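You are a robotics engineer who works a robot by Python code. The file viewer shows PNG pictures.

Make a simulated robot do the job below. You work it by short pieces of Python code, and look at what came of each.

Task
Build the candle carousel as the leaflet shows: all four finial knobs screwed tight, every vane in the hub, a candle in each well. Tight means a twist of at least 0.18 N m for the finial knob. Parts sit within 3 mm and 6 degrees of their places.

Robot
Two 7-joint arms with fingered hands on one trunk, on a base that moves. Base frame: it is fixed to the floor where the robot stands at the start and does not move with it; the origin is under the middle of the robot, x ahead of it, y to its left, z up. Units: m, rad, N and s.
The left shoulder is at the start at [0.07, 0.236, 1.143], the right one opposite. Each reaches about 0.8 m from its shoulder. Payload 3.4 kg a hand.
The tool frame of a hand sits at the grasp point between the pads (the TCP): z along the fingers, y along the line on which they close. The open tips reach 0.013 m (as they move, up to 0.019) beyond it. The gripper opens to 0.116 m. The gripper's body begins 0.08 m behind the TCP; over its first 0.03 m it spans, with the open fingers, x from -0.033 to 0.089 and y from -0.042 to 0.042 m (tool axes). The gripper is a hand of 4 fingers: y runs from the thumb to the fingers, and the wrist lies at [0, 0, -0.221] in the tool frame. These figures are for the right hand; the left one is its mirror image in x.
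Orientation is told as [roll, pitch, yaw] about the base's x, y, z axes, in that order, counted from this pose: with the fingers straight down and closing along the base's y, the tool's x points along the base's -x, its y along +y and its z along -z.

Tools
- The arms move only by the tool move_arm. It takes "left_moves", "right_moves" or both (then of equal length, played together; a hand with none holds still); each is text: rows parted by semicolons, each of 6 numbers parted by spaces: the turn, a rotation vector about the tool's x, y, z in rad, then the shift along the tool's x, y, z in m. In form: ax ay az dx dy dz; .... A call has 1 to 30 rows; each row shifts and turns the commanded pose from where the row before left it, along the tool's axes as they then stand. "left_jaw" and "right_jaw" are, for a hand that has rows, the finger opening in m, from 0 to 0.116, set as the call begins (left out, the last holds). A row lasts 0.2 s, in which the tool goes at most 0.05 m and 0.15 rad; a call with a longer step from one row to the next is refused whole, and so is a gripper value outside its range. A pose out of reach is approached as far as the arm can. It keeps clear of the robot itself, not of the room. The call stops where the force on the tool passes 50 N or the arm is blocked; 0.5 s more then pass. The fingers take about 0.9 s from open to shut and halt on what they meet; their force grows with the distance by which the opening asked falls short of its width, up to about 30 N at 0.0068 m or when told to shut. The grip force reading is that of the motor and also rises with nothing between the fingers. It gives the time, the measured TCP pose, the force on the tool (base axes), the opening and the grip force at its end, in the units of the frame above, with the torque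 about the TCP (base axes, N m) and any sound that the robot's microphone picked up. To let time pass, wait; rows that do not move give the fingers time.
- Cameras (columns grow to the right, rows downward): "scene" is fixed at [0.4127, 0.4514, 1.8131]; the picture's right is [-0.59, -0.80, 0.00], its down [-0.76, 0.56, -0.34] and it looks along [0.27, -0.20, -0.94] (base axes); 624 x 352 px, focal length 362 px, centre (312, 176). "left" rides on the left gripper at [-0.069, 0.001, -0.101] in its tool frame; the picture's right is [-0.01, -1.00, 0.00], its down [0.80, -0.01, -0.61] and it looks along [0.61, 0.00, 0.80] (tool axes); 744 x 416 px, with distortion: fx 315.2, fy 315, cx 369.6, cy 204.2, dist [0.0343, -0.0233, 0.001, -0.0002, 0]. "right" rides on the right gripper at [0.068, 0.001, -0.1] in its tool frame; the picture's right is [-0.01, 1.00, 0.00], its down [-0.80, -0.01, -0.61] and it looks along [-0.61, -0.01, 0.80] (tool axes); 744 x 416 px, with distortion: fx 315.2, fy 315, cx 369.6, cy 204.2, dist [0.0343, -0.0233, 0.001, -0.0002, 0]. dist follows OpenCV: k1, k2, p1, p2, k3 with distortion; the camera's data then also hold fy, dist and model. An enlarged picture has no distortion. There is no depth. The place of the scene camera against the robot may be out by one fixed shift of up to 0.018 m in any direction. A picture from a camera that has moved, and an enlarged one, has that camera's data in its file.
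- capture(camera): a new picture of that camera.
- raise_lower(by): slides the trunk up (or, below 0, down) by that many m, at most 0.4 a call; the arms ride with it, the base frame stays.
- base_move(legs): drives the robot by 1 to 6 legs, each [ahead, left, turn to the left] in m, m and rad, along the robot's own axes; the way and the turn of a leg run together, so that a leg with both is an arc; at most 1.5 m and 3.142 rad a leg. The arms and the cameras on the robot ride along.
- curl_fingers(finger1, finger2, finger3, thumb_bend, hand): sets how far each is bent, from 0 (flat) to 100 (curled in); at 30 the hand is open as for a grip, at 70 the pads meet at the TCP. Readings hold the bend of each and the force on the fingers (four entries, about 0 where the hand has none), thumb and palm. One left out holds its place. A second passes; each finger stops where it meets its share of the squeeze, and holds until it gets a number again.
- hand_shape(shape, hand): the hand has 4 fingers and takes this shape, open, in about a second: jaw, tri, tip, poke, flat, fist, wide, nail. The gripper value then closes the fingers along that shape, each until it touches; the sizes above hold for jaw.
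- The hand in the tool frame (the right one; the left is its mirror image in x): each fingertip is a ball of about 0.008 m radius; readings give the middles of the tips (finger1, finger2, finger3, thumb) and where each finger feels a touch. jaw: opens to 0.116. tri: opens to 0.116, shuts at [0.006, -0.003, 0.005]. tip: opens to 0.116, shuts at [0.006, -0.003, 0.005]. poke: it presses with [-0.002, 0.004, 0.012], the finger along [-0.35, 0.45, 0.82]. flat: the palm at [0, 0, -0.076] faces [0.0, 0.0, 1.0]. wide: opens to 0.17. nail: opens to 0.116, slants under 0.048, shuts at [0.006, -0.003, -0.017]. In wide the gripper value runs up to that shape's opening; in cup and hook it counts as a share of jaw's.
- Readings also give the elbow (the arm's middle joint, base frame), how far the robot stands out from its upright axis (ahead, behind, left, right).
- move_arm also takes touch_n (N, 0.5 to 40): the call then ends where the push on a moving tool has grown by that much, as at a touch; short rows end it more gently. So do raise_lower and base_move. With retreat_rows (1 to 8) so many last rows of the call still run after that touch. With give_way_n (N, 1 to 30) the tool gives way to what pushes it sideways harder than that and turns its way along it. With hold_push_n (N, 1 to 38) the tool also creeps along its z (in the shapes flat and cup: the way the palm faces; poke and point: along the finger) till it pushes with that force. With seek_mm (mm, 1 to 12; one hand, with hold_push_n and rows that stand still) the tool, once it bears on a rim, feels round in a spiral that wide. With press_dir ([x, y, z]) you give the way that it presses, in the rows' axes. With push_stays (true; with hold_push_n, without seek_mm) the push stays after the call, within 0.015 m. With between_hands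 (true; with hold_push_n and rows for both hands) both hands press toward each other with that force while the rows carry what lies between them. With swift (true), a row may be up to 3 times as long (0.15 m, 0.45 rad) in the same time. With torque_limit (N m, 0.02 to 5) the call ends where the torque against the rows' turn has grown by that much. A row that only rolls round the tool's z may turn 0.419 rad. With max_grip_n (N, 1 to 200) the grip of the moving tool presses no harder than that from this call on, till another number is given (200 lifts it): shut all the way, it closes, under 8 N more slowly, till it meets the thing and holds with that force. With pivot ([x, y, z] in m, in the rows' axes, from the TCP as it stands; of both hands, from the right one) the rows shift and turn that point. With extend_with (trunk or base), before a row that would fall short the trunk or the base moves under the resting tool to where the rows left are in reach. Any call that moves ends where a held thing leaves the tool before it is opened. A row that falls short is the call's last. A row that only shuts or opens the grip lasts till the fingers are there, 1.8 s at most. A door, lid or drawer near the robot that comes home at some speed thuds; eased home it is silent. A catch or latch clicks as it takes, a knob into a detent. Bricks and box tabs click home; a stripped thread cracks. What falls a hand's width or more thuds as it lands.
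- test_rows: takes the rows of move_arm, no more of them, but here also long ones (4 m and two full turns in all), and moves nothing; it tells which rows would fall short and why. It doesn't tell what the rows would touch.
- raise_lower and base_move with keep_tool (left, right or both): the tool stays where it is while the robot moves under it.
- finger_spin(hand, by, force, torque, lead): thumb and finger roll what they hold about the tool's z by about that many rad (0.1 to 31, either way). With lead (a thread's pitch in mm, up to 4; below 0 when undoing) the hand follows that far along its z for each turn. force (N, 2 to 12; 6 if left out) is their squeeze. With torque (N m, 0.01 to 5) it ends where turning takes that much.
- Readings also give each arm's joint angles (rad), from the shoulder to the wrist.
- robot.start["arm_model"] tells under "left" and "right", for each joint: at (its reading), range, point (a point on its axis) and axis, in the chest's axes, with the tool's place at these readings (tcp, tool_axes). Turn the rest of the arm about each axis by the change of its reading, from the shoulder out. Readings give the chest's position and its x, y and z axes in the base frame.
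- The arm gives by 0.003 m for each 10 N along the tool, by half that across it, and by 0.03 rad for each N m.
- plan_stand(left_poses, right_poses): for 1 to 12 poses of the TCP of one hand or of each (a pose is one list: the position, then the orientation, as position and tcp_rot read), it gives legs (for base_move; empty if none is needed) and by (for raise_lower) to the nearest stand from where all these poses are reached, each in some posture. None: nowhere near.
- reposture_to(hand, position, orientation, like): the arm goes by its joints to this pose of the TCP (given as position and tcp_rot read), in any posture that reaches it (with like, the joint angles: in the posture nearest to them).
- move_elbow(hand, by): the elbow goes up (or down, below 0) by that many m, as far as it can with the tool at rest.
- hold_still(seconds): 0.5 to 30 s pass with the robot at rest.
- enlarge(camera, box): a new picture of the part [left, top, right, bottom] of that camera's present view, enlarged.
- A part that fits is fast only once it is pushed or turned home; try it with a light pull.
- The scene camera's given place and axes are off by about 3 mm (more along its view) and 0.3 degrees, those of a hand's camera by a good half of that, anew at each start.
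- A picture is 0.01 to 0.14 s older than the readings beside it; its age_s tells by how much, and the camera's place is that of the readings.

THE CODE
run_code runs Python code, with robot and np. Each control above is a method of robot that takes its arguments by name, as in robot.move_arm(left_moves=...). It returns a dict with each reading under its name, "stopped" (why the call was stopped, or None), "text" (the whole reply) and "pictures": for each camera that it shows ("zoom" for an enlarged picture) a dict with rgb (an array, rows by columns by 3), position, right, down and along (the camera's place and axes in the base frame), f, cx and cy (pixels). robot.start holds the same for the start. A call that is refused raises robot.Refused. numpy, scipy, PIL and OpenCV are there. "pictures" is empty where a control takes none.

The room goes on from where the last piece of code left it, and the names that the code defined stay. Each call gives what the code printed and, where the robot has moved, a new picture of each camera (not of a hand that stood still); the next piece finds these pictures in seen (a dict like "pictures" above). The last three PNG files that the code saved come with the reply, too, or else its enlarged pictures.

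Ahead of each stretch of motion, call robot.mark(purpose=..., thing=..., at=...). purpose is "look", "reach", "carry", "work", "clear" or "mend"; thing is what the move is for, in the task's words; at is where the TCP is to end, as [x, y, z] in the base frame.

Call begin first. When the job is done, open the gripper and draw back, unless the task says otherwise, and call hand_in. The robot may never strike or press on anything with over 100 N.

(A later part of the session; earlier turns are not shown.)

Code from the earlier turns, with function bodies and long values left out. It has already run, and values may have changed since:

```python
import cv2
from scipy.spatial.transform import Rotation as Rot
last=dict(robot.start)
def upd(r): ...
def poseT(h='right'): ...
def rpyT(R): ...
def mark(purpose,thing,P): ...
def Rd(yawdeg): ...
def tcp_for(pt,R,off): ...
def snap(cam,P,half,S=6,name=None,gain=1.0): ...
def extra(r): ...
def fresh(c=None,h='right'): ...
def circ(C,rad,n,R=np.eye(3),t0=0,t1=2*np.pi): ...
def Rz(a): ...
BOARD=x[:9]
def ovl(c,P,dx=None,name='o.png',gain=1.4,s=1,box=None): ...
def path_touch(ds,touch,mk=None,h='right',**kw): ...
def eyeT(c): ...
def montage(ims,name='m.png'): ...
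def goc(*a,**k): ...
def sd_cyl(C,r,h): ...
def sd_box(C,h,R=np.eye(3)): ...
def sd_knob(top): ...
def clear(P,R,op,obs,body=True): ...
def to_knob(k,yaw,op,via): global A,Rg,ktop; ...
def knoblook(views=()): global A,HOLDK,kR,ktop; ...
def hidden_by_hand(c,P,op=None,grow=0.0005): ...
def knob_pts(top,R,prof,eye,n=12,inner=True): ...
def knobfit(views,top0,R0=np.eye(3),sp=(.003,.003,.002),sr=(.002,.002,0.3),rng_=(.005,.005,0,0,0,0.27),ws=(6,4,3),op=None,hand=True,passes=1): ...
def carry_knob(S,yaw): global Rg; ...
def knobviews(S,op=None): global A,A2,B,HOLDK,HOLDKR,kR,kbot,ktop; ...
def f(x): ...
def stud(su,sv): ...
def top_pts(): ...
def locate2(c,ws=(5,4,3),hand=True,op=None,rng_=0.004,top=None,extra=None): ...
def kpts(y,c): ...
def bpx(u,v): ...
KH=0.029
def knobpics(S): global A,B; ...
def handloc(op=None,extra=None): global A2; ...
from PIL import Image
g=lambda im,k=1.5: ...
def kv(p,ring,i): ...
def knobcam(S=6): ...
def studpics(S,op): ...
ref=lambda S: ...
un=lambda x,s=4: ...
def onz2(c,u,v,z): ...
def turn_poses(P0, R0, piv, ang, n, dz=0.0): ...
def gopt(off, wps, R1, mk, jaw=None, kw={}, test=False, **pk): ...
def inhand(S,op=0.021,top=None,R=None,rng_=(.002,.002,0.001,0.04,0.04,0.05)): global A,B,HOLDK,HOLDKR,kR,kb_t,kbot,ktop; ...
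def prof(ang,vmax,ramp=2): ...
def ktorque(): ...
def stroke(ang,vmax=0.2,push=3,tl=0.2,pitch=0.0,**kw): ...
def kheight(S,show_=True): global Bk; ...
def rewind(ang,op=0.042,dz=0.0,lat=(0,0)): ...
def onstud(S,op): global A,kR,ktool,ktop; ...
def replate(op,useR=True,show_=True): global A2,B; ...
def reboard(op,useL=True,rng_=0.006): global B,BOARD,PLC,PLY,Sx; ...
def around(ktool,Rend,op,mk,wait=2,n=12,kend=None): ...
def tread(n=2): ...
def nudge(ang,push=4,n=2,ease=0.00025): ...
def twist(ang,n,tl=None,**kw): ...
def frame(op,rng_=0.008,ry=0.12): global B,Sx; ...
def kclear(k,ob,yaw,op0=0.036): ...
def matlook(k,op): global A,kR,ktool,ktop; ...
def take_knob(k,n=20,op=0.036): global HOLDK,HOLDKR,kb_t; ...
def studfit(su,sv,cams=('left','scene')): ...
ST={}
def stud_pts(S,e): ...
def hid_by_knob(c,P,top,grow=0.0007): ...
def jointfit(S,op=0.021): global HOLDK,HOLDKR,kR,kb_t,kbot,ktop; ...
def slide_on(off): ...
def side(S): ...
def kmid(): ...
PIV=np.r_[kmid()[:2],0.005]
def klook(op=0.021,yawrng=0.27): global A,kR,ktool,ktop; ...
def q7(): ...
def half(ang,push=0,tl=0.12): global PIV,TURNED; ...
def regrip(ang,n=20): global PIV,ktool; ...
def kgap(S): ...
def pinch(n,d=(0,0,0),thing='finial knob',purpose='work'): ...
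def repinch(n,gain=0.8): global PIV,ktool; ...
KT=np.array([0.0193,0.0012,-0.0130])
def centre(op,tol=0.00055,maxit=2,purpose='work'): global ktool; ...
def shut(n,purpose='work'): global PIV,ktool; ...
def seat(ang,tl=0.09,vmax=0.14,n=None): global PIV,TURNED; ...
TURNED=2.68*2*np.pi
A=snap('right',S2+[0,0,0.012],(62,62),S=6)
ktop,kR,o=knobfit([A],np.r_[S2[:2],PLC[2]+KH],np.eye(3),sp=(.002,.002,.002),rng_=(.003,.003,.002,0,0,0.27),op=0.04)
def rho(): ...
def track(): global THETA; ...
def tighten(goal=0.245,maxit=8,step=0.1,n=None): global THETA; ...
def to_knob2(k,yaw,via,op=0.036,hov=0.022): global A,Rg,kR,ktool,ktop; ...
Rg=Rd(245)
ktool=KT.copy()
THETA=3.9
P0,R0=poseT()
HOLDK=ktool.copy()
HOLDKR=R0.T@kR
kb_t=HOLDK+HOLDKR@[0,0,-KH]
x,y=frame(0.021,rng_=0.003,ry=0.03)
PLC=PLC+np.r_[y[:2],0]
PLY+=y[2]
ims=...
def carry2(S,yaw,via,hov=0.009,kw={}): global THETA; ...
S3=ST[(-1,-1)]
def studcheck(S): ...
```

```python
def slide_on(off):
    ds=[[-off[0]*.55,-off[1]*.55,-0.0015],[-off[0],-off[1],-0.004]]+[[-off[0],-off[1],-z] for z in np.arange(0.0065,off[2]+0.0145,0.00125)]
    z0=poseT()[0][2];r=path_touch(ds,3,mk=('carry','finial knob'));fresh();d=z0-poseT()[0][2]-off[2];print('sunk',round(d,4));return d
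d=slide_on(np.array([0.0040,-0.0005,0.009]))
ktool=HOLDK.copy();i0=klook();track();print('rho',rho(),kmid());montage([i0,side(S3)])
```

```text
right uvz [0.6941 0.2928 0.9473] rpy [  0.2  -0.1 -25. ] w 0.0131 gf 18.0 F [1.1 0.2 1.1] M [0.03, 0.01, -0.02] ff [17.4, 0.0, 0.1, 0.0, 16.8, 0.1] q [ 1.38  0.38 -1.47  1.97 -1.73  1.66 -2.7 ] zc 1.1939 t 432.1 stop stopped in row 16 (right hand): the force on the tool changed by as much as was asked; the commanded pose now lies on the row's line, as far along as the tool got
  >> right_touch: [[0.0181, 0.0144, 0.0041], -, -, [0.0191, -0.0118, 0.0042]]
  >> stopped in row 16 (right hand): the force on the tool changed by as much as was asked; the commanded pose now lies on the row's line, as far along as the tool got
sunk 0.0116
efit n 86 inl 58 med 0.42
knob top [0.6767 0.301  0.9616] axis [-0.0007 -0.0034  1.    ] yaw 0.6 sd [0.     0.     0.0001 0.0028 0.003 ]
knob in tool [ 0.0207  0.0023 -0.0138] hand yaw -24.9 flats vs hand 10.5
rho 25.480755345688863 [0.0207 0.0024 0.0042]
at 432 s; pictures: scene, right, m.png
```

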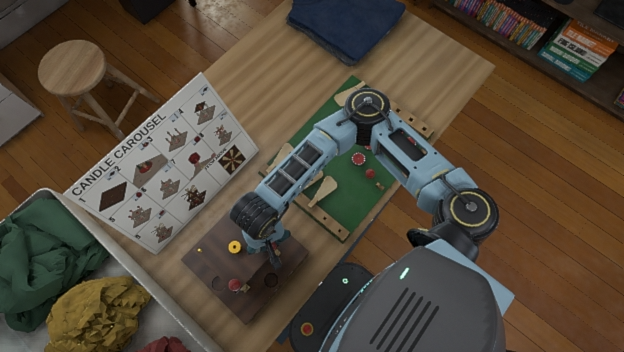

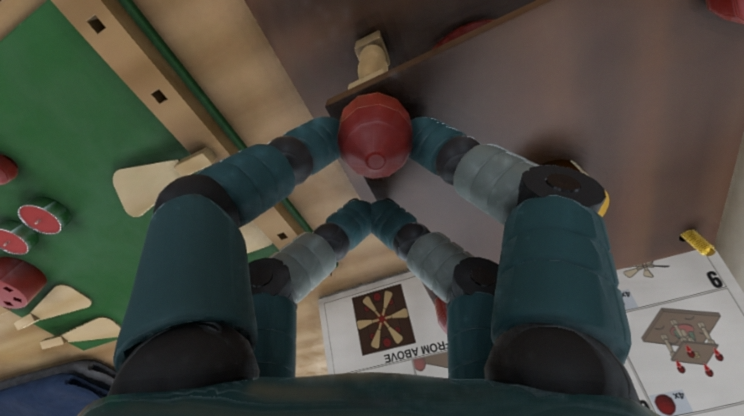

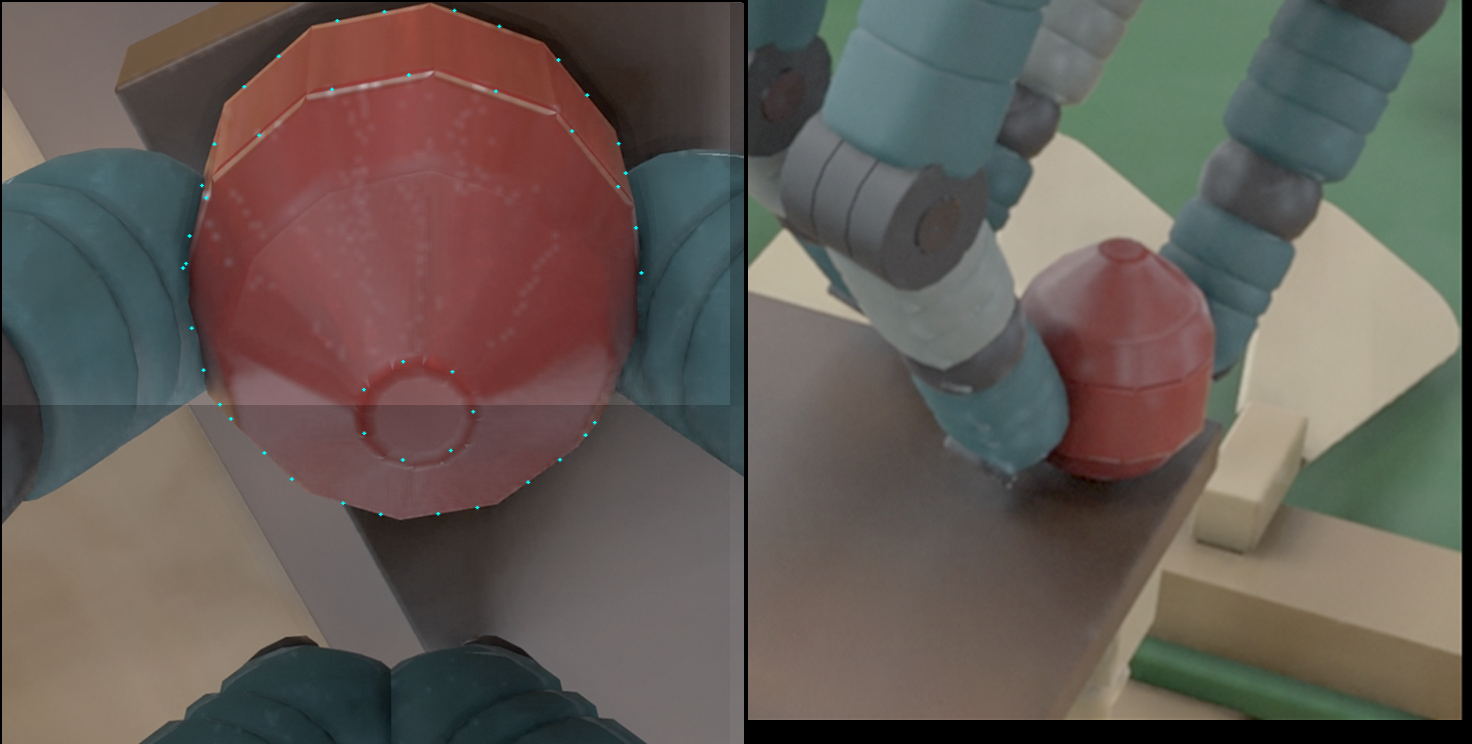

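```python
def half(ang,push=0,tl=0.13):
    global PIV,TURNED,THETA
    y0=rpyT(poseT()[1])[2];r=stroke(ang,vmax=0.148,tl=tl,push=push,pitch=0 if push else 0.001);dy=(y0-rpyT(poseT()[1])[2]+10)%360-10
    TURNED+=np.radians(dy);THETA-=dy;x0=PIV[0]
    if last['right_finger forces'][0]<8: raise RuntimeError('lost')
    im=klook();track();m=kmid();print('turns',round(TURNED/2/np.pi,2),'rho',round(rho(),1),'mid',m)
    if r['stopped'] or abs(m[0]-x0)>0.001 or abs(rho()-22)>9:
        montage([im]);raise RuntimeError('look')
    PIV=np.r_[m[0],m[1]-0.0006,0.005];return im
def regrip(eighths,n=18,want=20):
    global PIV,ktool
    ang=np.radians(45*eighths+rho()-want)
    if q7()-ang<-2.88: ang-=np.pi/4
    P0,R0=poseT();m=kmid();d=m[:2]-KT[:2]
    # end with the knob at KT: the offset is taken out along the tool axes at the end of the wind-back
    Re=Rz(ang)@R0;lat=(R0@np.r_[m[:2]-PIV[:2],0]+Re@np.r_[PIV[:2]-KT[:2],0])[:2]
    rewind(ang,op=0.040,dz=KT[2]-ktool[2]-0.0004,lat=lat);ktool=KT.copy();klook(0.040);track();print('rho',round(rho(),1))
    if np.abs(ktool-KT).max()>0.004 or abs(rho()-want)>5: raise RuntimeError('off')
    centre(0.040,tol=0.0009,maxit=1);im=shut(n);track();t=last['right_fingertips'];print('rho',round(rho(),1),'spacing',round(t[0][1]-t[3][1],4))
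    m=kmid();PIV=np.r_[m[0],m[1]-0.0006,0.005];return im
def centre(op,tol=0.0009,maxit=2,purpose='work'):
    global ktool
    for i in range(maxit):
        d=ktool-KT
        if abs(d[0])<=tol and abs(d[1])<0.0016 and abs(d[2])<0.002: break
        P0,R0=poseT();mark(purpose,'finial knob',P0+R0@d)
        upd(robot.move_arm(right_moves='0 0 0 %.5f %.5f %.5f'%tuple(d*[0.9,0.8,0.8])));ktool=KT.copy();klook(op)
    if abs(ktool[0]-KT[0])>0.0013: raise RuntimeError('not centred')
def full(push=0):
    a=min(5.6,2.78-q7())/2;return [half(a,push),half(a,push)]
TURNED=0;m=kmid();PIV=np.r_[m[0],m[1]-0.0006,0.005]
ims=full(3);ims.append(regrip(7));ims+=full()
montage([cv2.resize(i,None,fx=.5,fy=.5) for i in ims])
```

```text
right uvz [0.6551 0.3039 0.9475] rpy [  0.3   0.1 177.5] w 0.0132 gf 17.8 F [ 0.3 -0.8  2.7] M [0.01, -0.06, 0.02] ff [17.6, 0.1, 0.1, 0.0, 16.6, 0.0] q [ 1.22  0.31 -1.37  2.05 -1.83  1.8   0.15] zc 1.1939 t 436.9 stop None
  >> right_touch: [[0.0181, 0.0141, 0.0029], -, -, [0.0187, -0.011, 0.0043]]
torque about knob 0.036 [[0.0195, 0.0184, 0.003], [-0.0189, 0.0055, 0.004], [-0.0187, -0.005, 0.0039], [0.019, -0.0165, 0.0037]]
efit n 88 inl 59 med 0.44
knob top [0.6756 0.3035 0.9614] axis [-0.0086  0.0088  0.9999] yaw -156.1 sd [0.     0.     0.0001 0.0027 0.0028]
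knob in tool [ 0.0206  0.0018 -0.0142] hand yaw 177.5 flats vs hand 11.4
turns 0.44 rho 26.4 mid [0.0208 0.0019 0.0042]
right uvz [0.696  0.3085 0.9455] rpy [-0.2  0.3 20.8] w 0.0131 gf 18.6 F [-0.5 -0.4  2. ] M [-0.02, 0.0, 0.02] ff [17.2, 0.0, 0.0, 0.0, 17.0, 0.1] q [ 1.    0.21 -1.14  1.9  -2.04  1.99  2.67] zc 1.1939 t 441.8 stop None
  >> right_touch: [[0.0182, 0.013, 0.0026], -, -, [0.019, -0.012, 0.0044]]
torque about knob 0.015 [[0.0195, 0.0184, 0.003], [-0.0189, 0.0055, 0.004], [-0.0187, -0.005, 0.0039], [0.0197, -0.0166, 0.0044]]
efit n 90 inl 59 med 0.46
knob top [0.6789 0.3019 0.9599] axis [ 0.0076 -0.0078  0.9999] yaw 47.3 sd [0.     0.     0.0001 0.0028 0.0027]
knob in tool [ 0.0208  0.0013 -0.0144] hand yaw 20.8 flats vs hand 11.5
turns 0.87 rho 26.5 mid [0.0208 0.0016 0.0042]
right uvz [0.6839 0.2855 0.9467] rpy [  0.2   0.3 -62.9] w 0.0405 gf 0.1 F [-0.9  1.  -0.3] M [0.01, -0.03, 0.02] ff [0.1, 0.0, 0.1, 0.0, 0.0, 0.0] q [ 1.47  0.42 -1.56  2.03 -1.68  1.57 -2.01] zc 1.195 t 446.7 stop None
efit n 90 inl 61 med 0.67
knob top [0.6771 0.3017 0.9602] axis [ 0.0082 -0.0043  1.    ] yaw -42.5 sd [0.     0.     0.0001 0.0034 0.0028]
knob in tool [ 0.0187  0.0027 -0.0137] hand yaw -62.8 flats vs hand 5.3
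rho 20.3
right uvz [0.684  0.2853 0.9465] rpy [  0.6   0.3 -62.9] w 0.0125 gf 18.2 F [-0.4 -0.   0.3] M [0.02, -0.01, 0.03] ff [15.8, 0.1, 0.0, 0.1, 16.3, 0.0] q [ 1.47  0.42 -1.56  2.03 -1.68  1.57 -2.01] zc 1.195 t 449.0 stop None
  >> right_mean force: [-0.24, 0.02, 0.1]
  >> right_touch: [[0.019, 0.015, 0.0043], -, -, [0.0177, -0.0098, 0.0047]]
[[0.0189, 0.0194, 0.0038], [-0.0189, 0.0042, 0.0044], [-0.019, -0.0045, 0.0043], [0.0189, -0.0147, 0.0044]]
efit n 82 inl 54 med 0.46
knob top [0.6776 0.3017 0.96  ] axis [ 0.0042 -0.0041  1.    ] yaw -41.7 sd [0.     0.     0.0001 0.0028 0.0034]
knob in tool [ 0.0186  0.0032 -0.0138] hand yaw -62.8 flats vs hand 6.1
mid [0.0186 0.003  0.0042]
rho 21.1 spacing 0.0341
right uvz [0.6612 0.3111 0.9457] rpy [ -0.3   0.3 160. ] w 0.0124 gf 18.6 F [ 1.3 -0.8  0. ] M [-0.01, 0.02, 0.03] ff [17.0, 0.0, 0.1, 0.1, 16.2, 0.0] q [ 1.36  0.31 -1.49  2.03 -1.75  1.67  0.48] zc 1.1951 t 453.3 stop None
  >> right_touch: [[0.0192, 0.0145, 0.0039], -, -, [0.0181, -0.0102, 0.0041]]
torque about knob 0.033 [[0.0189, 0.0194, 0.0038], [-0.0189, 0.0042, 0.0044], [-0.019, -0.0045, 0.0043], [0.0182, -0.0162, 0.0034]]
efit n 84 inl 62 med 0.63
knob top [0.6769 0.3043 0.961 ] axis [-0.0017  0.0051  1.    ] yaw -177.6 sd [0.     0.     0.0001 0.003  0.0029]
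knob in tool [ 0.0186  0.0028 -0.0138] hand yaw 160.1 flats vs hand 7.3
turns 1.25 rho 22.3 mid [0.0186 0.003  0.0042]
right uvz [0.6957 0.3084 0.9461] rpy [-0.  -0.3 22.9] w 0.0124 gf 18.1 F [-0.5  0.2  0.7] M [0.01, 0.02, 0.03] ff [17.6, 0.0, 0.1, 0.1, 17.7, 0.0] q [ 1.23  0.3  -1.35  1.92 -1.85  1.78  2.72] zc 1.1951 t 457.7 stop None
  >> right_touch: [[0.0194, 0.0143, 0.004], -, -, [0.0177, -0.0117, 0.0042]]
torque about knob 0.036 [[0.019, 0.0188, 0.0043], [-0.0189, 0.0042, 0.0044], [-0.019, -0.0045, 0.0043], [0.0182, -0.0162, 0.0034]]
efit n 86 inl 57 med 0.47
knob top [0.6799 0.3018 0.9605] axis [0.0163 0.0046 0.9999] yaw 45.6 sd [0.     0.     0.0001 0.0029 0.0028]
knob in tool [ 0.0183  0.0026 -0.0141] hand yaw 22.9 flats vs hand 7.7
turns 1.64 rho 22.7 mid [0.0187 0.0027 0.0042]
at 458 s; pictures: scene, right, m.png
```

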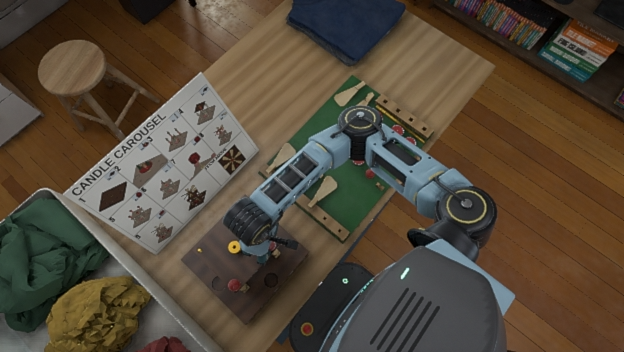

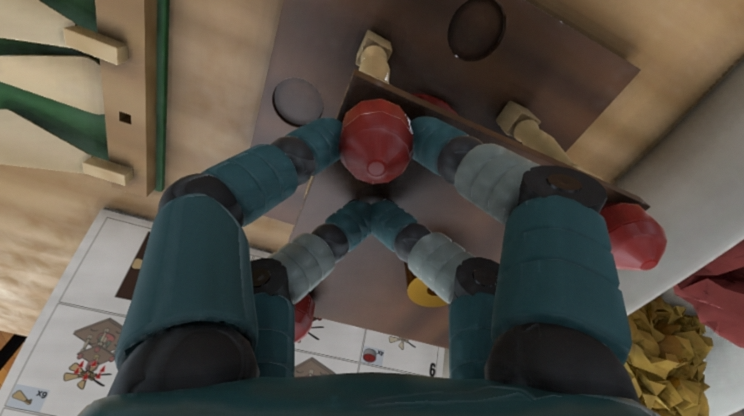

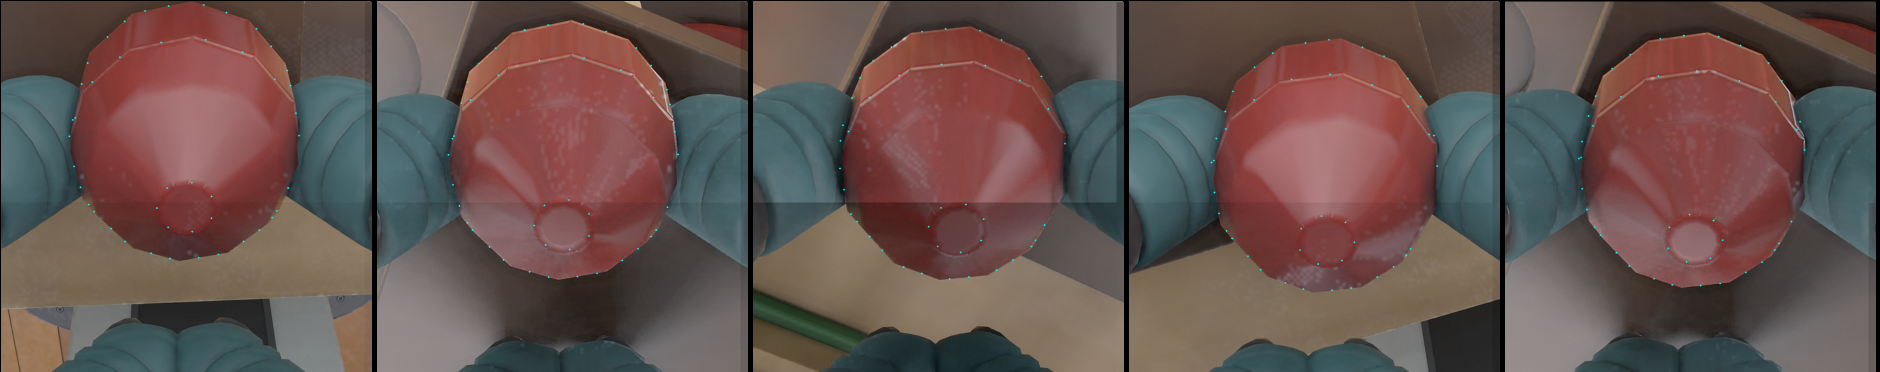

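```python
ims=[regrip(7)];ims+=full();ims.append(regrip(7,n=24,want=18))
montage([cv2.resize(i,None,fx=.5,fy=.5) for i in ims]+[cv2.resize(kgap(S3),None,fx=.6,fy=.6)])
```

```text
right uvz [0.6961 0.2959 0.9482] rpy [  0.3   0.6 -19.4] w 0.0403 gf 0.1 F [-0.2 -1.   0.2] M [0.0, 0.0, 0.01] ff [0.0, 0.1, 0.1, 0.0, 0.1, 0.0] q [ 1.49  0.37 -1.57  1.95 -1.65  1.56 -2.8 ] zc 1.195 t 463.0 stop None
efit n 89 inl 59 med 0.45
knob top [0.6788 0.3022 0.9615] axis [0.0138 0.0003 0.9999] yaw -13.9 sd [0.     0.     0.0001 0.0029 0.0032]
knob in tool [ 0.019   0.0014 -0.0124] hand yaw -19.3 flats vs hand -9.6
rho 20.4
right uvz [0.6955 0.2965 0.9466] rpy [  0.3   0.6 -19.5] w 0.016 gf 18.2 F [0.3 1.9 0.4] M [0.0, -0.03, -0.04] ff [16.4, 0.0, 0.0, 0.0, 15.6, 0.0] q [ 1.48  0.37 -1.58  1.95 -1.66  1.56 -2.8 ] zc 1.195 t 465.5 stop None
  >> right_mean force: [0.08, 0.9, 0.04]
  >> right_touch: [[0.0189, 0.0133, 0.0048], -, -, [0.0175, -0.0117, 0.0023]]
[[0.0193, 0.0186, 0.004], [-0.0187, 0.0055, 0.0036], [-0.0193, -0.0057, 0.0029], [0.0173, -0.0168, 0.003]]
efit n 81 inl 56 med 0.3
knob top [0.6803 0.3018 0.9587] axis [0.0128 0.0006 0.9999] yaw -13.9 sd [0.     0.     0.0001 0.0033 0.003 ]
knob in tool [ 0.0186  0.0011 -0.0131] hand yaw -19.4 flats vs hand -9.5
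mid [0.0187 0.001  0.0042]
rho 20.5 spacing 0.0354
right uvz [0.6595 0.3026 0.9457] rpy [  -0.2   -0.1 -179.4] w 0.016 gf 17.5 F [-0.6 -0.6 -0.5] M [-0.1, 0.07, -0.02] ff [16.7, 0.0, 0.0, 0.0, 16.0, 0.0] q [ 1.38  0.34 -1.5   2.05 -1.73  1.65  0.11] zc 1.195 t 470.2 stop None
  >> right_touch: [[0.0182, 0.0126, 0.004], -, -, [0.0185, -0.0119, 0.0029]]
torque about knob -0.009 [[0.0193, 0.0186, 0.004], [-0.0187, 0.0055, 0.0036], [-0.0193, -0.0057, 0.0029], [0.0173, -0.0168, 0.003]]
efit n 83 inl 57 med 0.51
knob top [0.6767 0.301  0.96  ] axis [ 0.0018 -0.0014  1.    ] yaw -172.1 sd [0.0001 0.     0.0001 0.0032 0.0029]
knob in tool [ 0.0186  0.001  -0.0129] hand yaw -179.2 flats vs hand -7.9
turns 2.08 rho 22.1 mid [0.0186 0.0011 0.0042]
right uvz [0.6953 0.3072 0.9467] rpy [ 0.5 -0.3 20.9] w 0.015 gf 18.5 F [-0.4  0.1 -0.9] M [0.02, -0.02, 0.01] ff [16.3, 0.1, 0.0, 0.0, 16.0, 0.1] q [ 1.23  0.3  -1.35  1.92 -1.84  1.78  2.75] zc 1.195 t 474.8 stop None
  >> right_touch: [[0.0189, 0.0132, 0.0037], -, -, [0.0192, -0.0123, 0.0039]]
torque about knob 0.014 [[0.0193, 0.0186, 0.004], [-0.0187, 0.0055, 0.0036], [-0.0193, -0.0057, 0.0029], [0.0181, -0.0171, 0.0036]]
efit n 83 inl 59 med 0.56
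knob top [0.6781 0.3009 0.9597] axis [ 0.0082 -0.0012  1.    ] yaw 26.7 sd [0.     0.     0.0001 0.0033 0.003 ]
knob in tool [ 0.019   0.001  -0.0128] hand yaw 21.2 flats vs hand -9.5
turns 2.52 rho 20.5 mid [0.0192 0.001  0.0042]
right uvz [0.6948 0.2945 0.9469] rpy [ -0.1   0.3 -21.6] w 0.0407 gf 0.0 F [ 0.1 -0.   0.7] M [0.03, -0.01, 0.02] ff [0.0, 0.0, 0.1, 0.0, 0.0, 0.1] q [ 1.48  0.37 -1.57  1.95 -1.65  1.57 -2.76] zc 1.195 t 480.0 stop None
efit n 91 inl 61 med 0.67
knob top [0.6785 0.3021 0.959 ] axis [ 0.0064 -0.0034  1.    ] yaw -2.5 sd [0.     0.     0.0001 0.0027 0.0029]
knob in tool [ 0.0191  0.0023 -0.0117] hand yaw -21.5 flats vs hand 4.0
rho 19.0
right uvz [0.6952 0.2938 0.9443] rpy [ -0.1   0.3 -21.8] w 0.0154 gf 24.0 F [ 0.9 -1.1 -0.2] M [0.03, -0.05, -0.05] ff [19.0, 0.0, 0.0, 0.1, 18.6, 0.1] q [ 1.48  0.37 -1.58  1.96 -1.66  1.57 -2.76] zc 1.195 t 482.0 stop None
  >> right_mean force: [0.07, 0.32, 0.1]
  >> right_touch: [[0.019, 0.0147, 0.0041], -, -, [0.0186, -0.012, 0.0014]]
[[0.0191, 0.0181, 0.0038], [-0.0193, 0.0049, 0.0031], [-0.019, -0.0049, 0.0039], [0.0183, -0.0158, 0.0029]]
efit n 82 inl 60 med 0.44
knob top [0.6802 0.3015 0.9601] axis [ 0.0092 -0.005   0.9999] yaw -0.6 sd [0.0001 0.     0.0001 0.0028 0.0031]
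knob in tool [ 0.0184  0.002  -0.0126] hand yaw -21.6 flats vs hand 6.0
mid [0.0185 0.002  0.0042]
rho 21.0 spacing 0.0339
gap mm -0.42 side 3.15
at 482 s; pictures: scene, right, m.png
```

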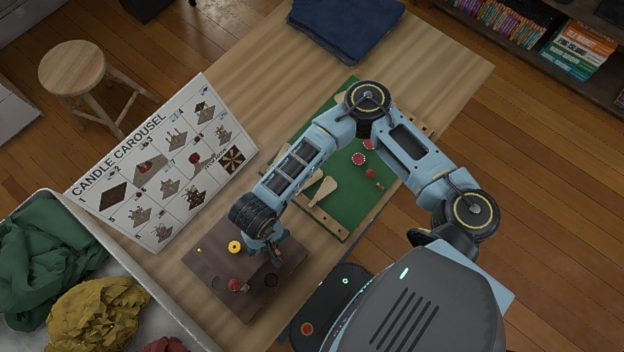

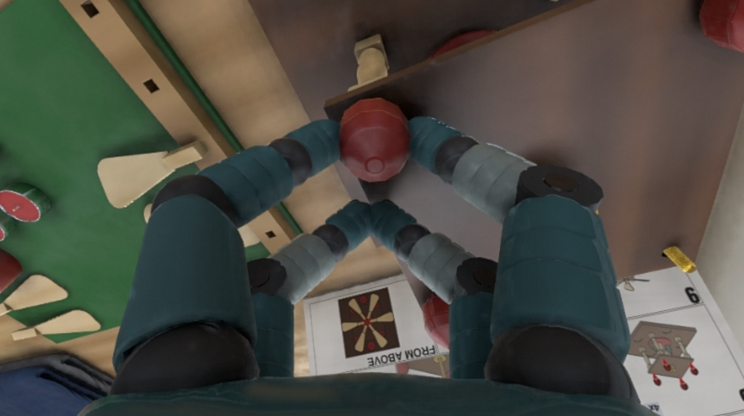

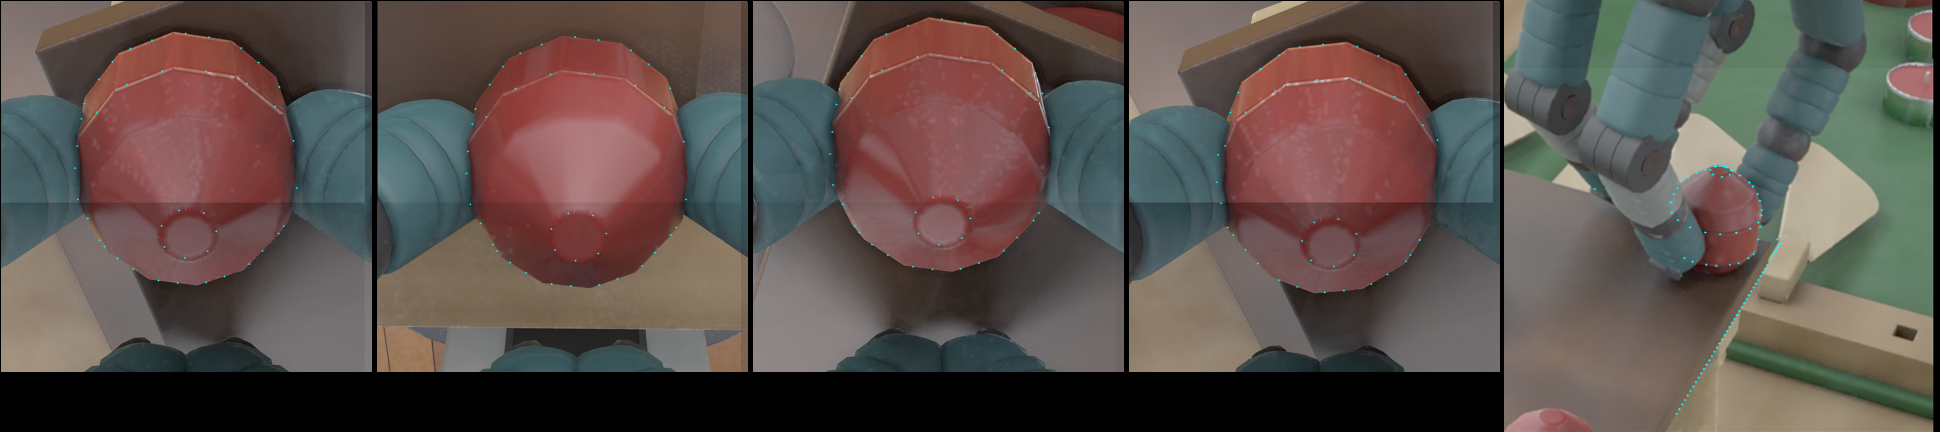

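```python
def seat(ang,tl=0.1,vmax=0.14,n=None):
    global PIV,TURNED,THETA
    kw=dict(max_grip_n=n) if n else {}
    P0,R0=poseT();y0=rpyT(R0)[2];a=prof(ang,vmax,ramp=1);piv=P0+R0@PIV;x0=PIV[0]
    mark('work','finial knob',piv+Rz(-ang)@(P0-piv))
    r=upd(robot.move_arm(right_moves='; '.join('0 0 %.4f 0 0 %.6f'%(x,x/2/np.pi*0.001) for x in a),pivot=[float(x) for x in PIV],torque_limit=tl,**kw));extra(r)
    dy=(y0-rpyT(poseT()[1])[2]+10)%360-10;TURNED+=np.radians(dy);THETA-=dy;T=ktorque()
    if last['right_finger forces'][0]<10: raise RuntimeError('lost')
    im=klook();track();m=kmid();print('turns',round(TURNED/2/np.pi,2),'T',round(T,3),'rho',round(rho(),1),'mid',m,'ff',last['right_finger forces'][0],'F',last['right_wrist_force'],'q7',q7())
    PIV=np.r_[m[0],m[1]-0.0006,0.005]
    return im,bool(r['stopped']) or abs(m[0]-x0)>0.001 or T>0.1
im,st=seat(2.95*2*np.pi-TURNED,vmax=0.12,n=29);ims=[im]
if not st: im,st=seat(1.95,vmax=0.068);ims.append(im)
montage(ims)
```

```text
>> right_touch: [[0.0189, 0.0133, 0.0038], -, -, [0.0187, -0.0116, 0.0027]]
efit n 81 inl 54 med 0.48
knob top [0.6773 0.3022 0.9605] axis [0.0011 0.0014 1.    ] yaw -154.4 sd [0.0001 0.     0.0001 0.0034 0.0031]
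knob in tool [ 0.0188  0.0018 -0.0127] hand yaw -174.9 flats vs hand 5.5
turns 2.95 T 0.032 rho 20.5 mid [0.019  0.0017 0.0042] ff 27.0 F [0.8, -0.5, 0.7] q7 0.031
  >> right_touch: [[0.0191, 0.0126, 0.0044], -, -, [0.0191, -0.012, 0.0029]]
  >> stopped in row 22 (right hand): the torque grew by the amount asked; the commanded pose is now the measured one
efit n 80 inl 59 med 0.38
knob top [0.6778 0.3032 0.9602] axis [0.0022 0.0052 1.    ] yaw 129.5 sd [0.     0.     0.0001 0.0029 0.0032]
knob in tool [ 0.0188  0.0019 -0.0129] hand yaw 105.7 flats vs hand 8.8
turns 3.17 T 0.142 rho 23.8 mid [0.0189 0.0018 0.0042] ff 28.3 F [-1.2, -1.4, 0.1] q7 1.37
at 493 s; pictures: scene, right, m.png
```

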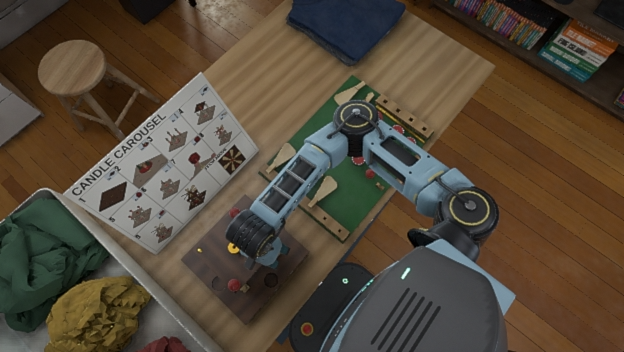

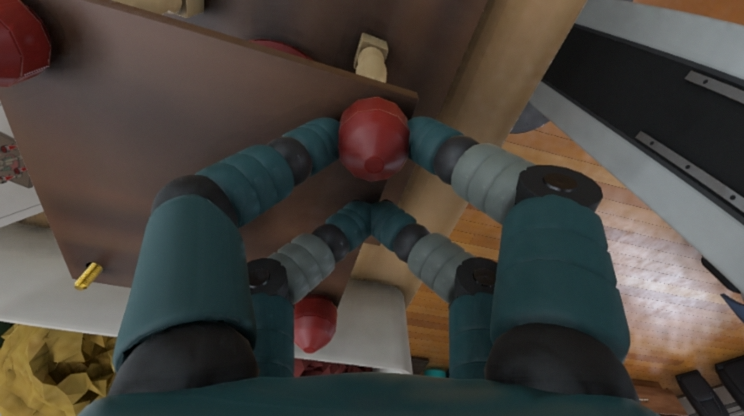

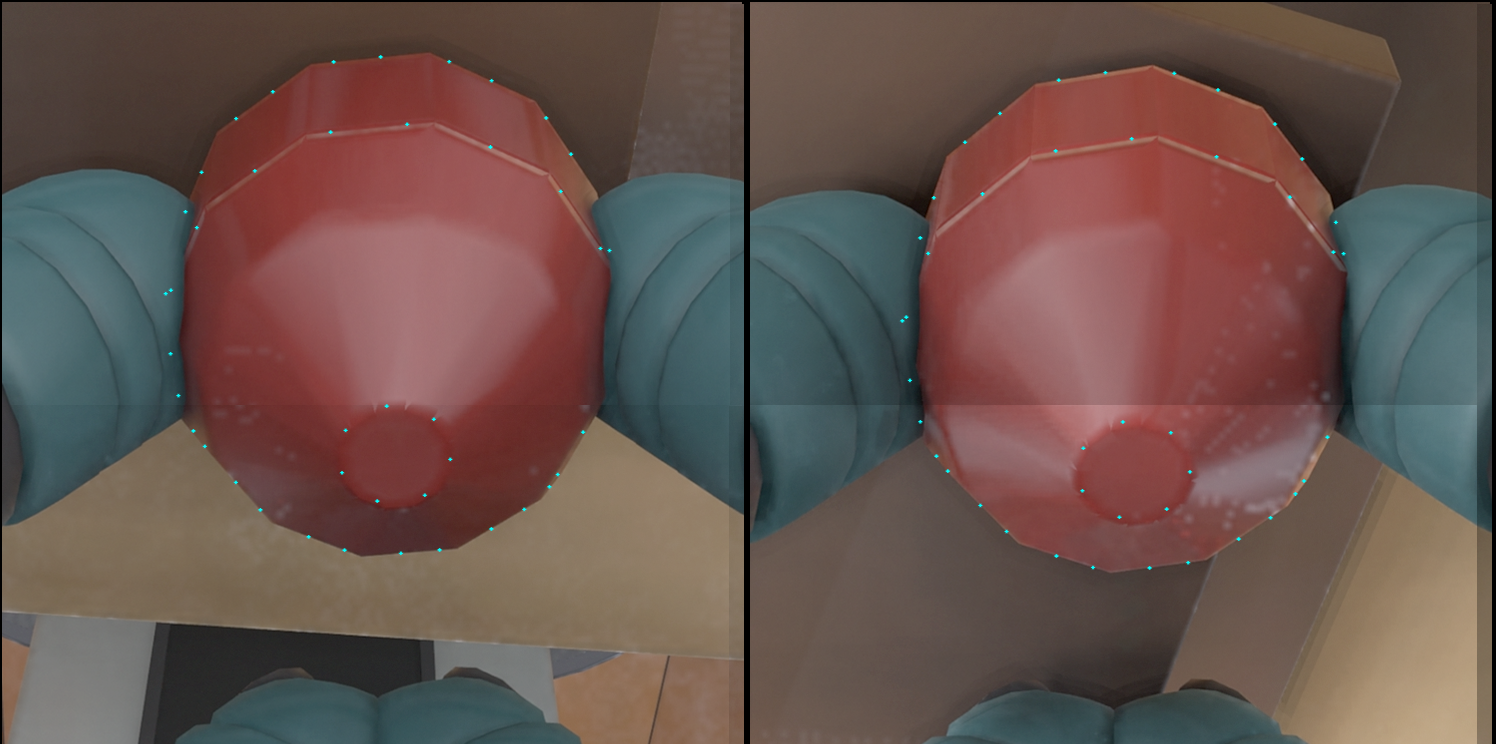

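```python
Ts=tighten(goal=0.255,maxit=5,step=0.12)
```

```text
>> right_touch: [[0.0179, 0.0142, 0.0032], -, -, [0.019, -0.0124, 0.0026]]
efit n 85 inl 57 med 0.47
knob top [0.6773 0.3036 0.96  ] axis [0.0055 0.005  1.    ] yaw 125.2 sd [0.     0.     0.0001 0.0029 0.0033]
knob in tool [ 0.0189  0.0019 -0.013 ] hand yaw 99.0 flats vs hand 11.1
  step 0.12 T 0.196 rho 26.1 theta -1044.8 x 0.0191 ff 28.8 F [-0.7, -2.3, 1.4]
  >> right_touch: [[0.0186, 0.013, 0.0036], -, -, [0.019, -0.0122, 0.0032]]
efit n 81 inl 59 med 0.39
knob top [0.6783 0.3037 0.9593] axis [0.0035 0.0057 1.    ] yaw 89.6 sd [0.     0.     0.0001 0.0029 0.003 ]
knob in tool [ 0.019   0.0018 -0.013 ] hand yaw 92.3 flats vs hand 12.4
  step 0.12 T 0.218 rho 27.4 theta -1050.4 x 0.0191 ff 28.2 F [0.5, -0.9, 0.3]
  >> right_touch: [[0.0175, 0.0132, 0.0036], -, -, [0.0192, -0.0125, 0.0026]]
efit n 84 inl 57 med 0.35
knob top [0.6777 0.3039 0.9601] axis [0.0047 0.0065 1.    ] yaw 86.6 sd [0.     0.     0.0001 0.0032 0.0036]
knob in tool [ 0.0191  0.0018 -0.0129] hand yaw 88.4 flats vs hand 13.3
  step 0.07 T 0.254 rho 28.3 theta -1053.4 x 0.0192 ff 28.5 F [0.0, -2.0, -0.3]
  >> right_touch: [[0.0185, 0.0129, 0.0045], -, -, [0.0187, -0.0113, 0.0025]]
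efit n 83 inl 62 med 0.32
knob top [0.6775 0.3036 0.9602] axis [0.0052 0.0063 1.    ] yaw 83.6 sd [0.     0.     0.0001 0.0026 0.0033]
knob in tool [ 0.0193  0.0018 -0.0128] hand yaw 84.2 flats vs hand 14.4
  step 0.07 T 0.272 rho 29.4 theta -1056.4 x 0.0194 ff 29.2 F [-0.1, -2.1, 0.0]
at 498 s; pictures: scene, right, m.png
```

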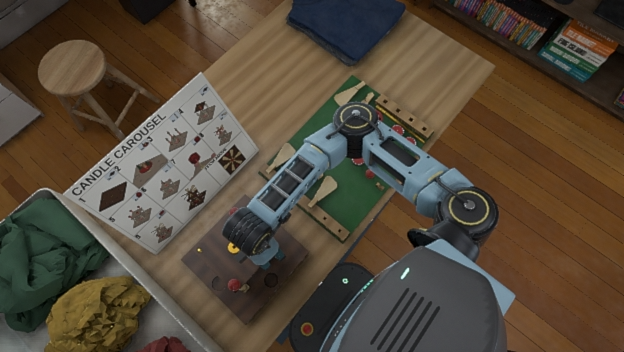

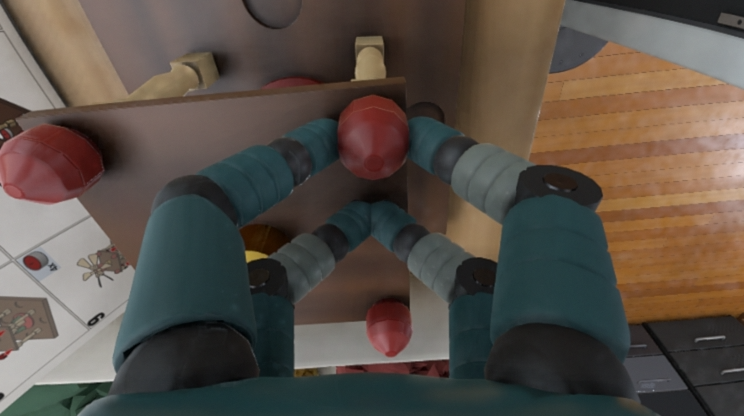

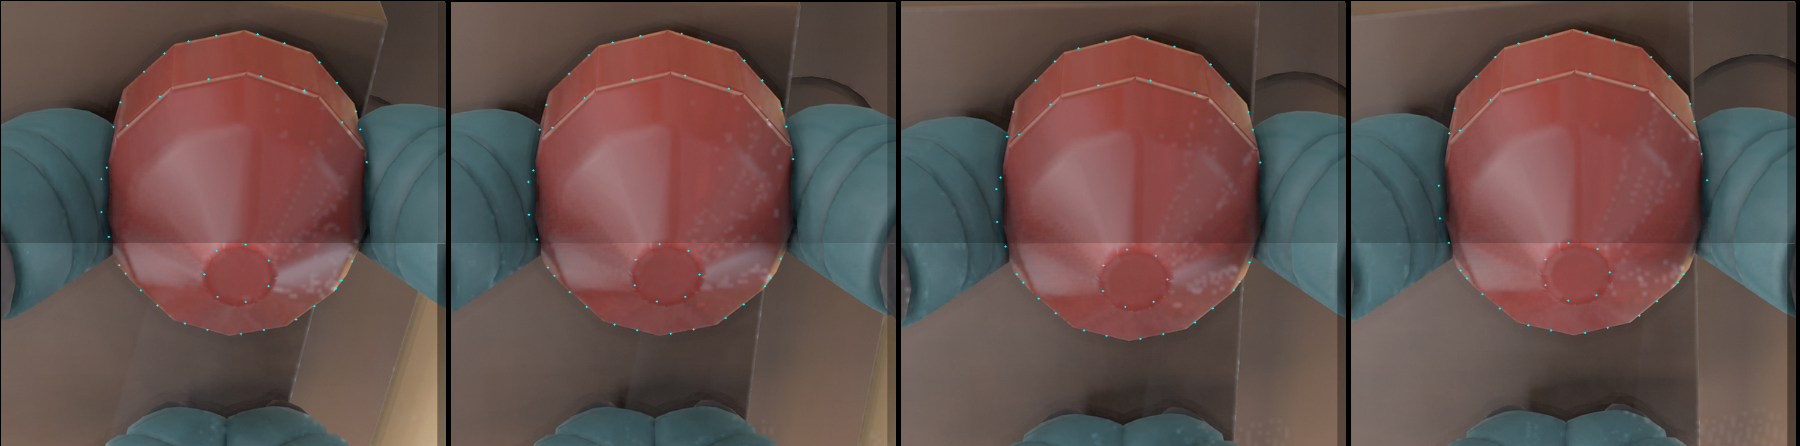

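```python
def wound(T):
    # the commanded pose leads the measured one by the wrist's give under torque
    e=np.array(last['right_tcp_rot'],float);e[2]-=0.035*T;last['right_tcp_rot']=e
wound(0.27)
to_knob2('k1',106,[[0.68,0.12,0.985]],op=0.035,hov=0.026)
```

```text
right uvz [ 0.6177 -0.0348  0.8284] rpy [ -0.2  -0.2 106. ] w 0.0351 gf 0.1 F [ 0.5 -0.9 -0.4] M [0.0, 0.01, -0.02] ff [0.1, 0.0, 0.0, 0.1, 0.0, 0.1] q [ 0.92  1.64 -1.53  2.35 -2.    1.12  0.53] zc 1.1978 t 502.0 stop None
efit n 91 inl 69 med 0.36
knob top [ 0.6212 -0.0528  0.8174] axis [-0.0003  0.0009  1.    ] yaw 0.0 sd [0.     0.0001 0.0002 0.0017 0.0017]
knob top in tool [0.0184 0.0017 0.0117]
at 502 s; pictures: scene, right, m.png
```

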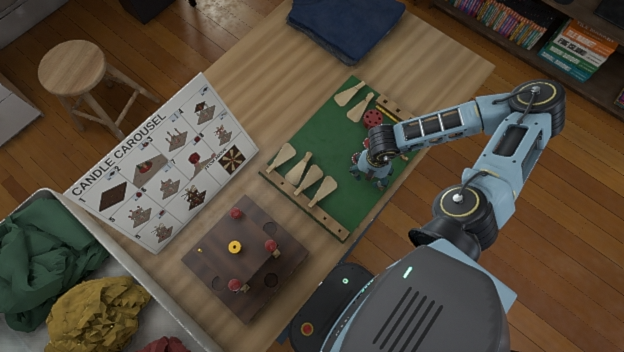

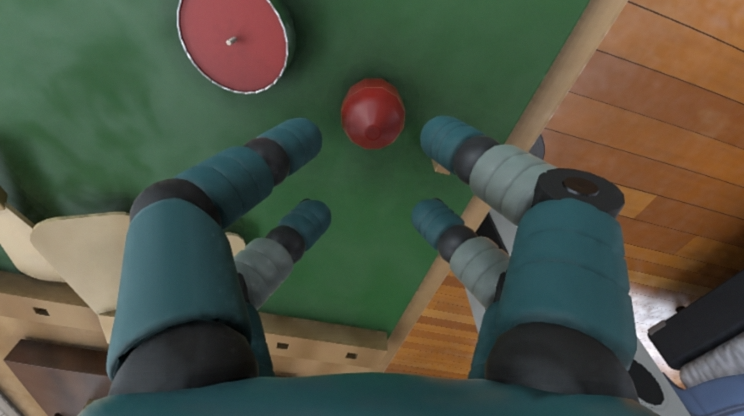

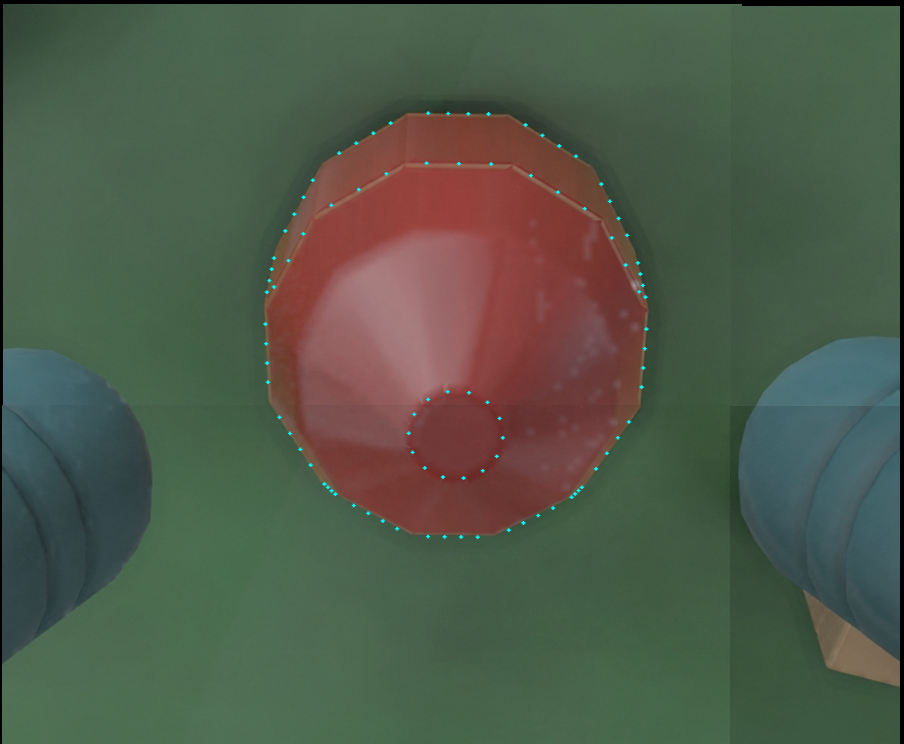

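```python
THETA=0.0;P0,R0=poseT();G=tcp_for(ktop,Rg,KT)
r=goc([np.r_[G[:2],G[2]+0.014],G],Rg,rad=0.006,n=5,mk=('reach','finial knob'))
ktool=KT.copy();im=klook(0.035);track();centre(0.035,purpose='reach');print('rho',rho())
im=shut(18,purpose='reach');track();t=last['right_fingertips'];print('spacing',round(t[0][1]-t[3][1],4),'rho',rho())
P0,R0=poseT();HOLDK=ktool.copy();HOLDKR=R0.T@kR;kb_t=HOLDK+HOLDKR@[0,0,-KH]
x,y=frame(0.021,rng_=0.003,ry=0.03)
BOARD[:2]+=x[:2];BOARD[3]+=x[2];PLC=PLC+np.r_[y[:2],0];PLY+=y[2];print('plate vs board',PLC[:2]-BOARD[:2],np.degrees(PLY-BOARD[3]),BOARD)
ST[(1,1)],i=studfit(1,1);montage([cv2.resize(im,None,fx=.5,fy=.5)]+i,'a.png')
```

```text
right uvz [ 0.6162 -0.0344  0.8025] rpy [  0.3   0.  105.9] w 0.0351 gf 0.1 F [-0.1 -0.8 -0.7] M [-0.03, -0.04, 0.0] ff [0.0, 0.1, 0.0, 0.0, 0.0, 0.0] q [ 0.88  1.58 -1.56  2.3  -2.06  1.08  0.56] zc 1.1978 t 504.2 stop None
efit n 93 inl 64 med 0.52
knob top [ 0.6221 -0.0513  0.818 ] axis [0.0023 0.0044 1.    ] yaw 120.2 sd [0.     0.     0.0001 0.0032 0.0028]
knob in tool [ 0.0187  0.0012 -0.0134] hand yaw 106.1 flats vs hand -0.9
rho 29.121526006739515
right uvz [ 0.6163 -0.0342  0.8024] rpy [  0.3   0.  106. ] w 0.0123 gf 17.3 F [ 0.1 -0.2 -0.1] M [-0.05, -0.01, 0.05] ff [16.7, 0.0, 0.1, 0.0, 16.6, 0.0] q [ 0.88  1.58 -1.56  2.3  -2.06  1.08  0.56] zc 1.1977 t 506.8 stop None
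  >> right_mean force: [-0.03, -0.02, -0.13]
  >> right_touch: [[0.0178, 0.014, 0.0042], -, -, [0.019, -0.0102, 0.003]]
[[0.0189, 0.02, 0.0048], [-0.0199, 0.0041, 0.0041], [-0.0188, -0.0047, 0.0042], [0.0189, -0.0165, 0.0036]]
efit n 80 inl 58 med 0.39
knob top [ 0.6205 -0.0516  0.8185] axis [-0.0231 -0.0003  0.9997] yaw 116.3 sd [0.     0.     0.0001 0.0028 0.0034]
knob in tool [ 0.0187  0.0028 -0.0139] hand yaw 106.1 flats vs hand -4.8
mid [0.0188 0.0023 0.0042]
spacing 0.0365 rho 25.247014650796018
efit n 252 inl 212 med 0.34
board moved [0. 0.] -0.03 left dx [-0.001  -0.0004  0.0003 -0.0002  0.0003 -0.0006]
efit n 255 inl 204 med 0.43
plate moved [-0.0003 -0.0002] -0.14
plate vs board [ 0.0008 -0.0013] 0.0776661457466312 [ 0.7376  0.3608  0.8024 -0.0204  0.0601  0.0062  0.0981  0.0195  0.125 ]
stud 1 1 [0.7988 0.4189 0.9433] off hole [-0.0007  0.0006  0.    ]
at 507 s; pictures: scene, right, m.png, a.png
```

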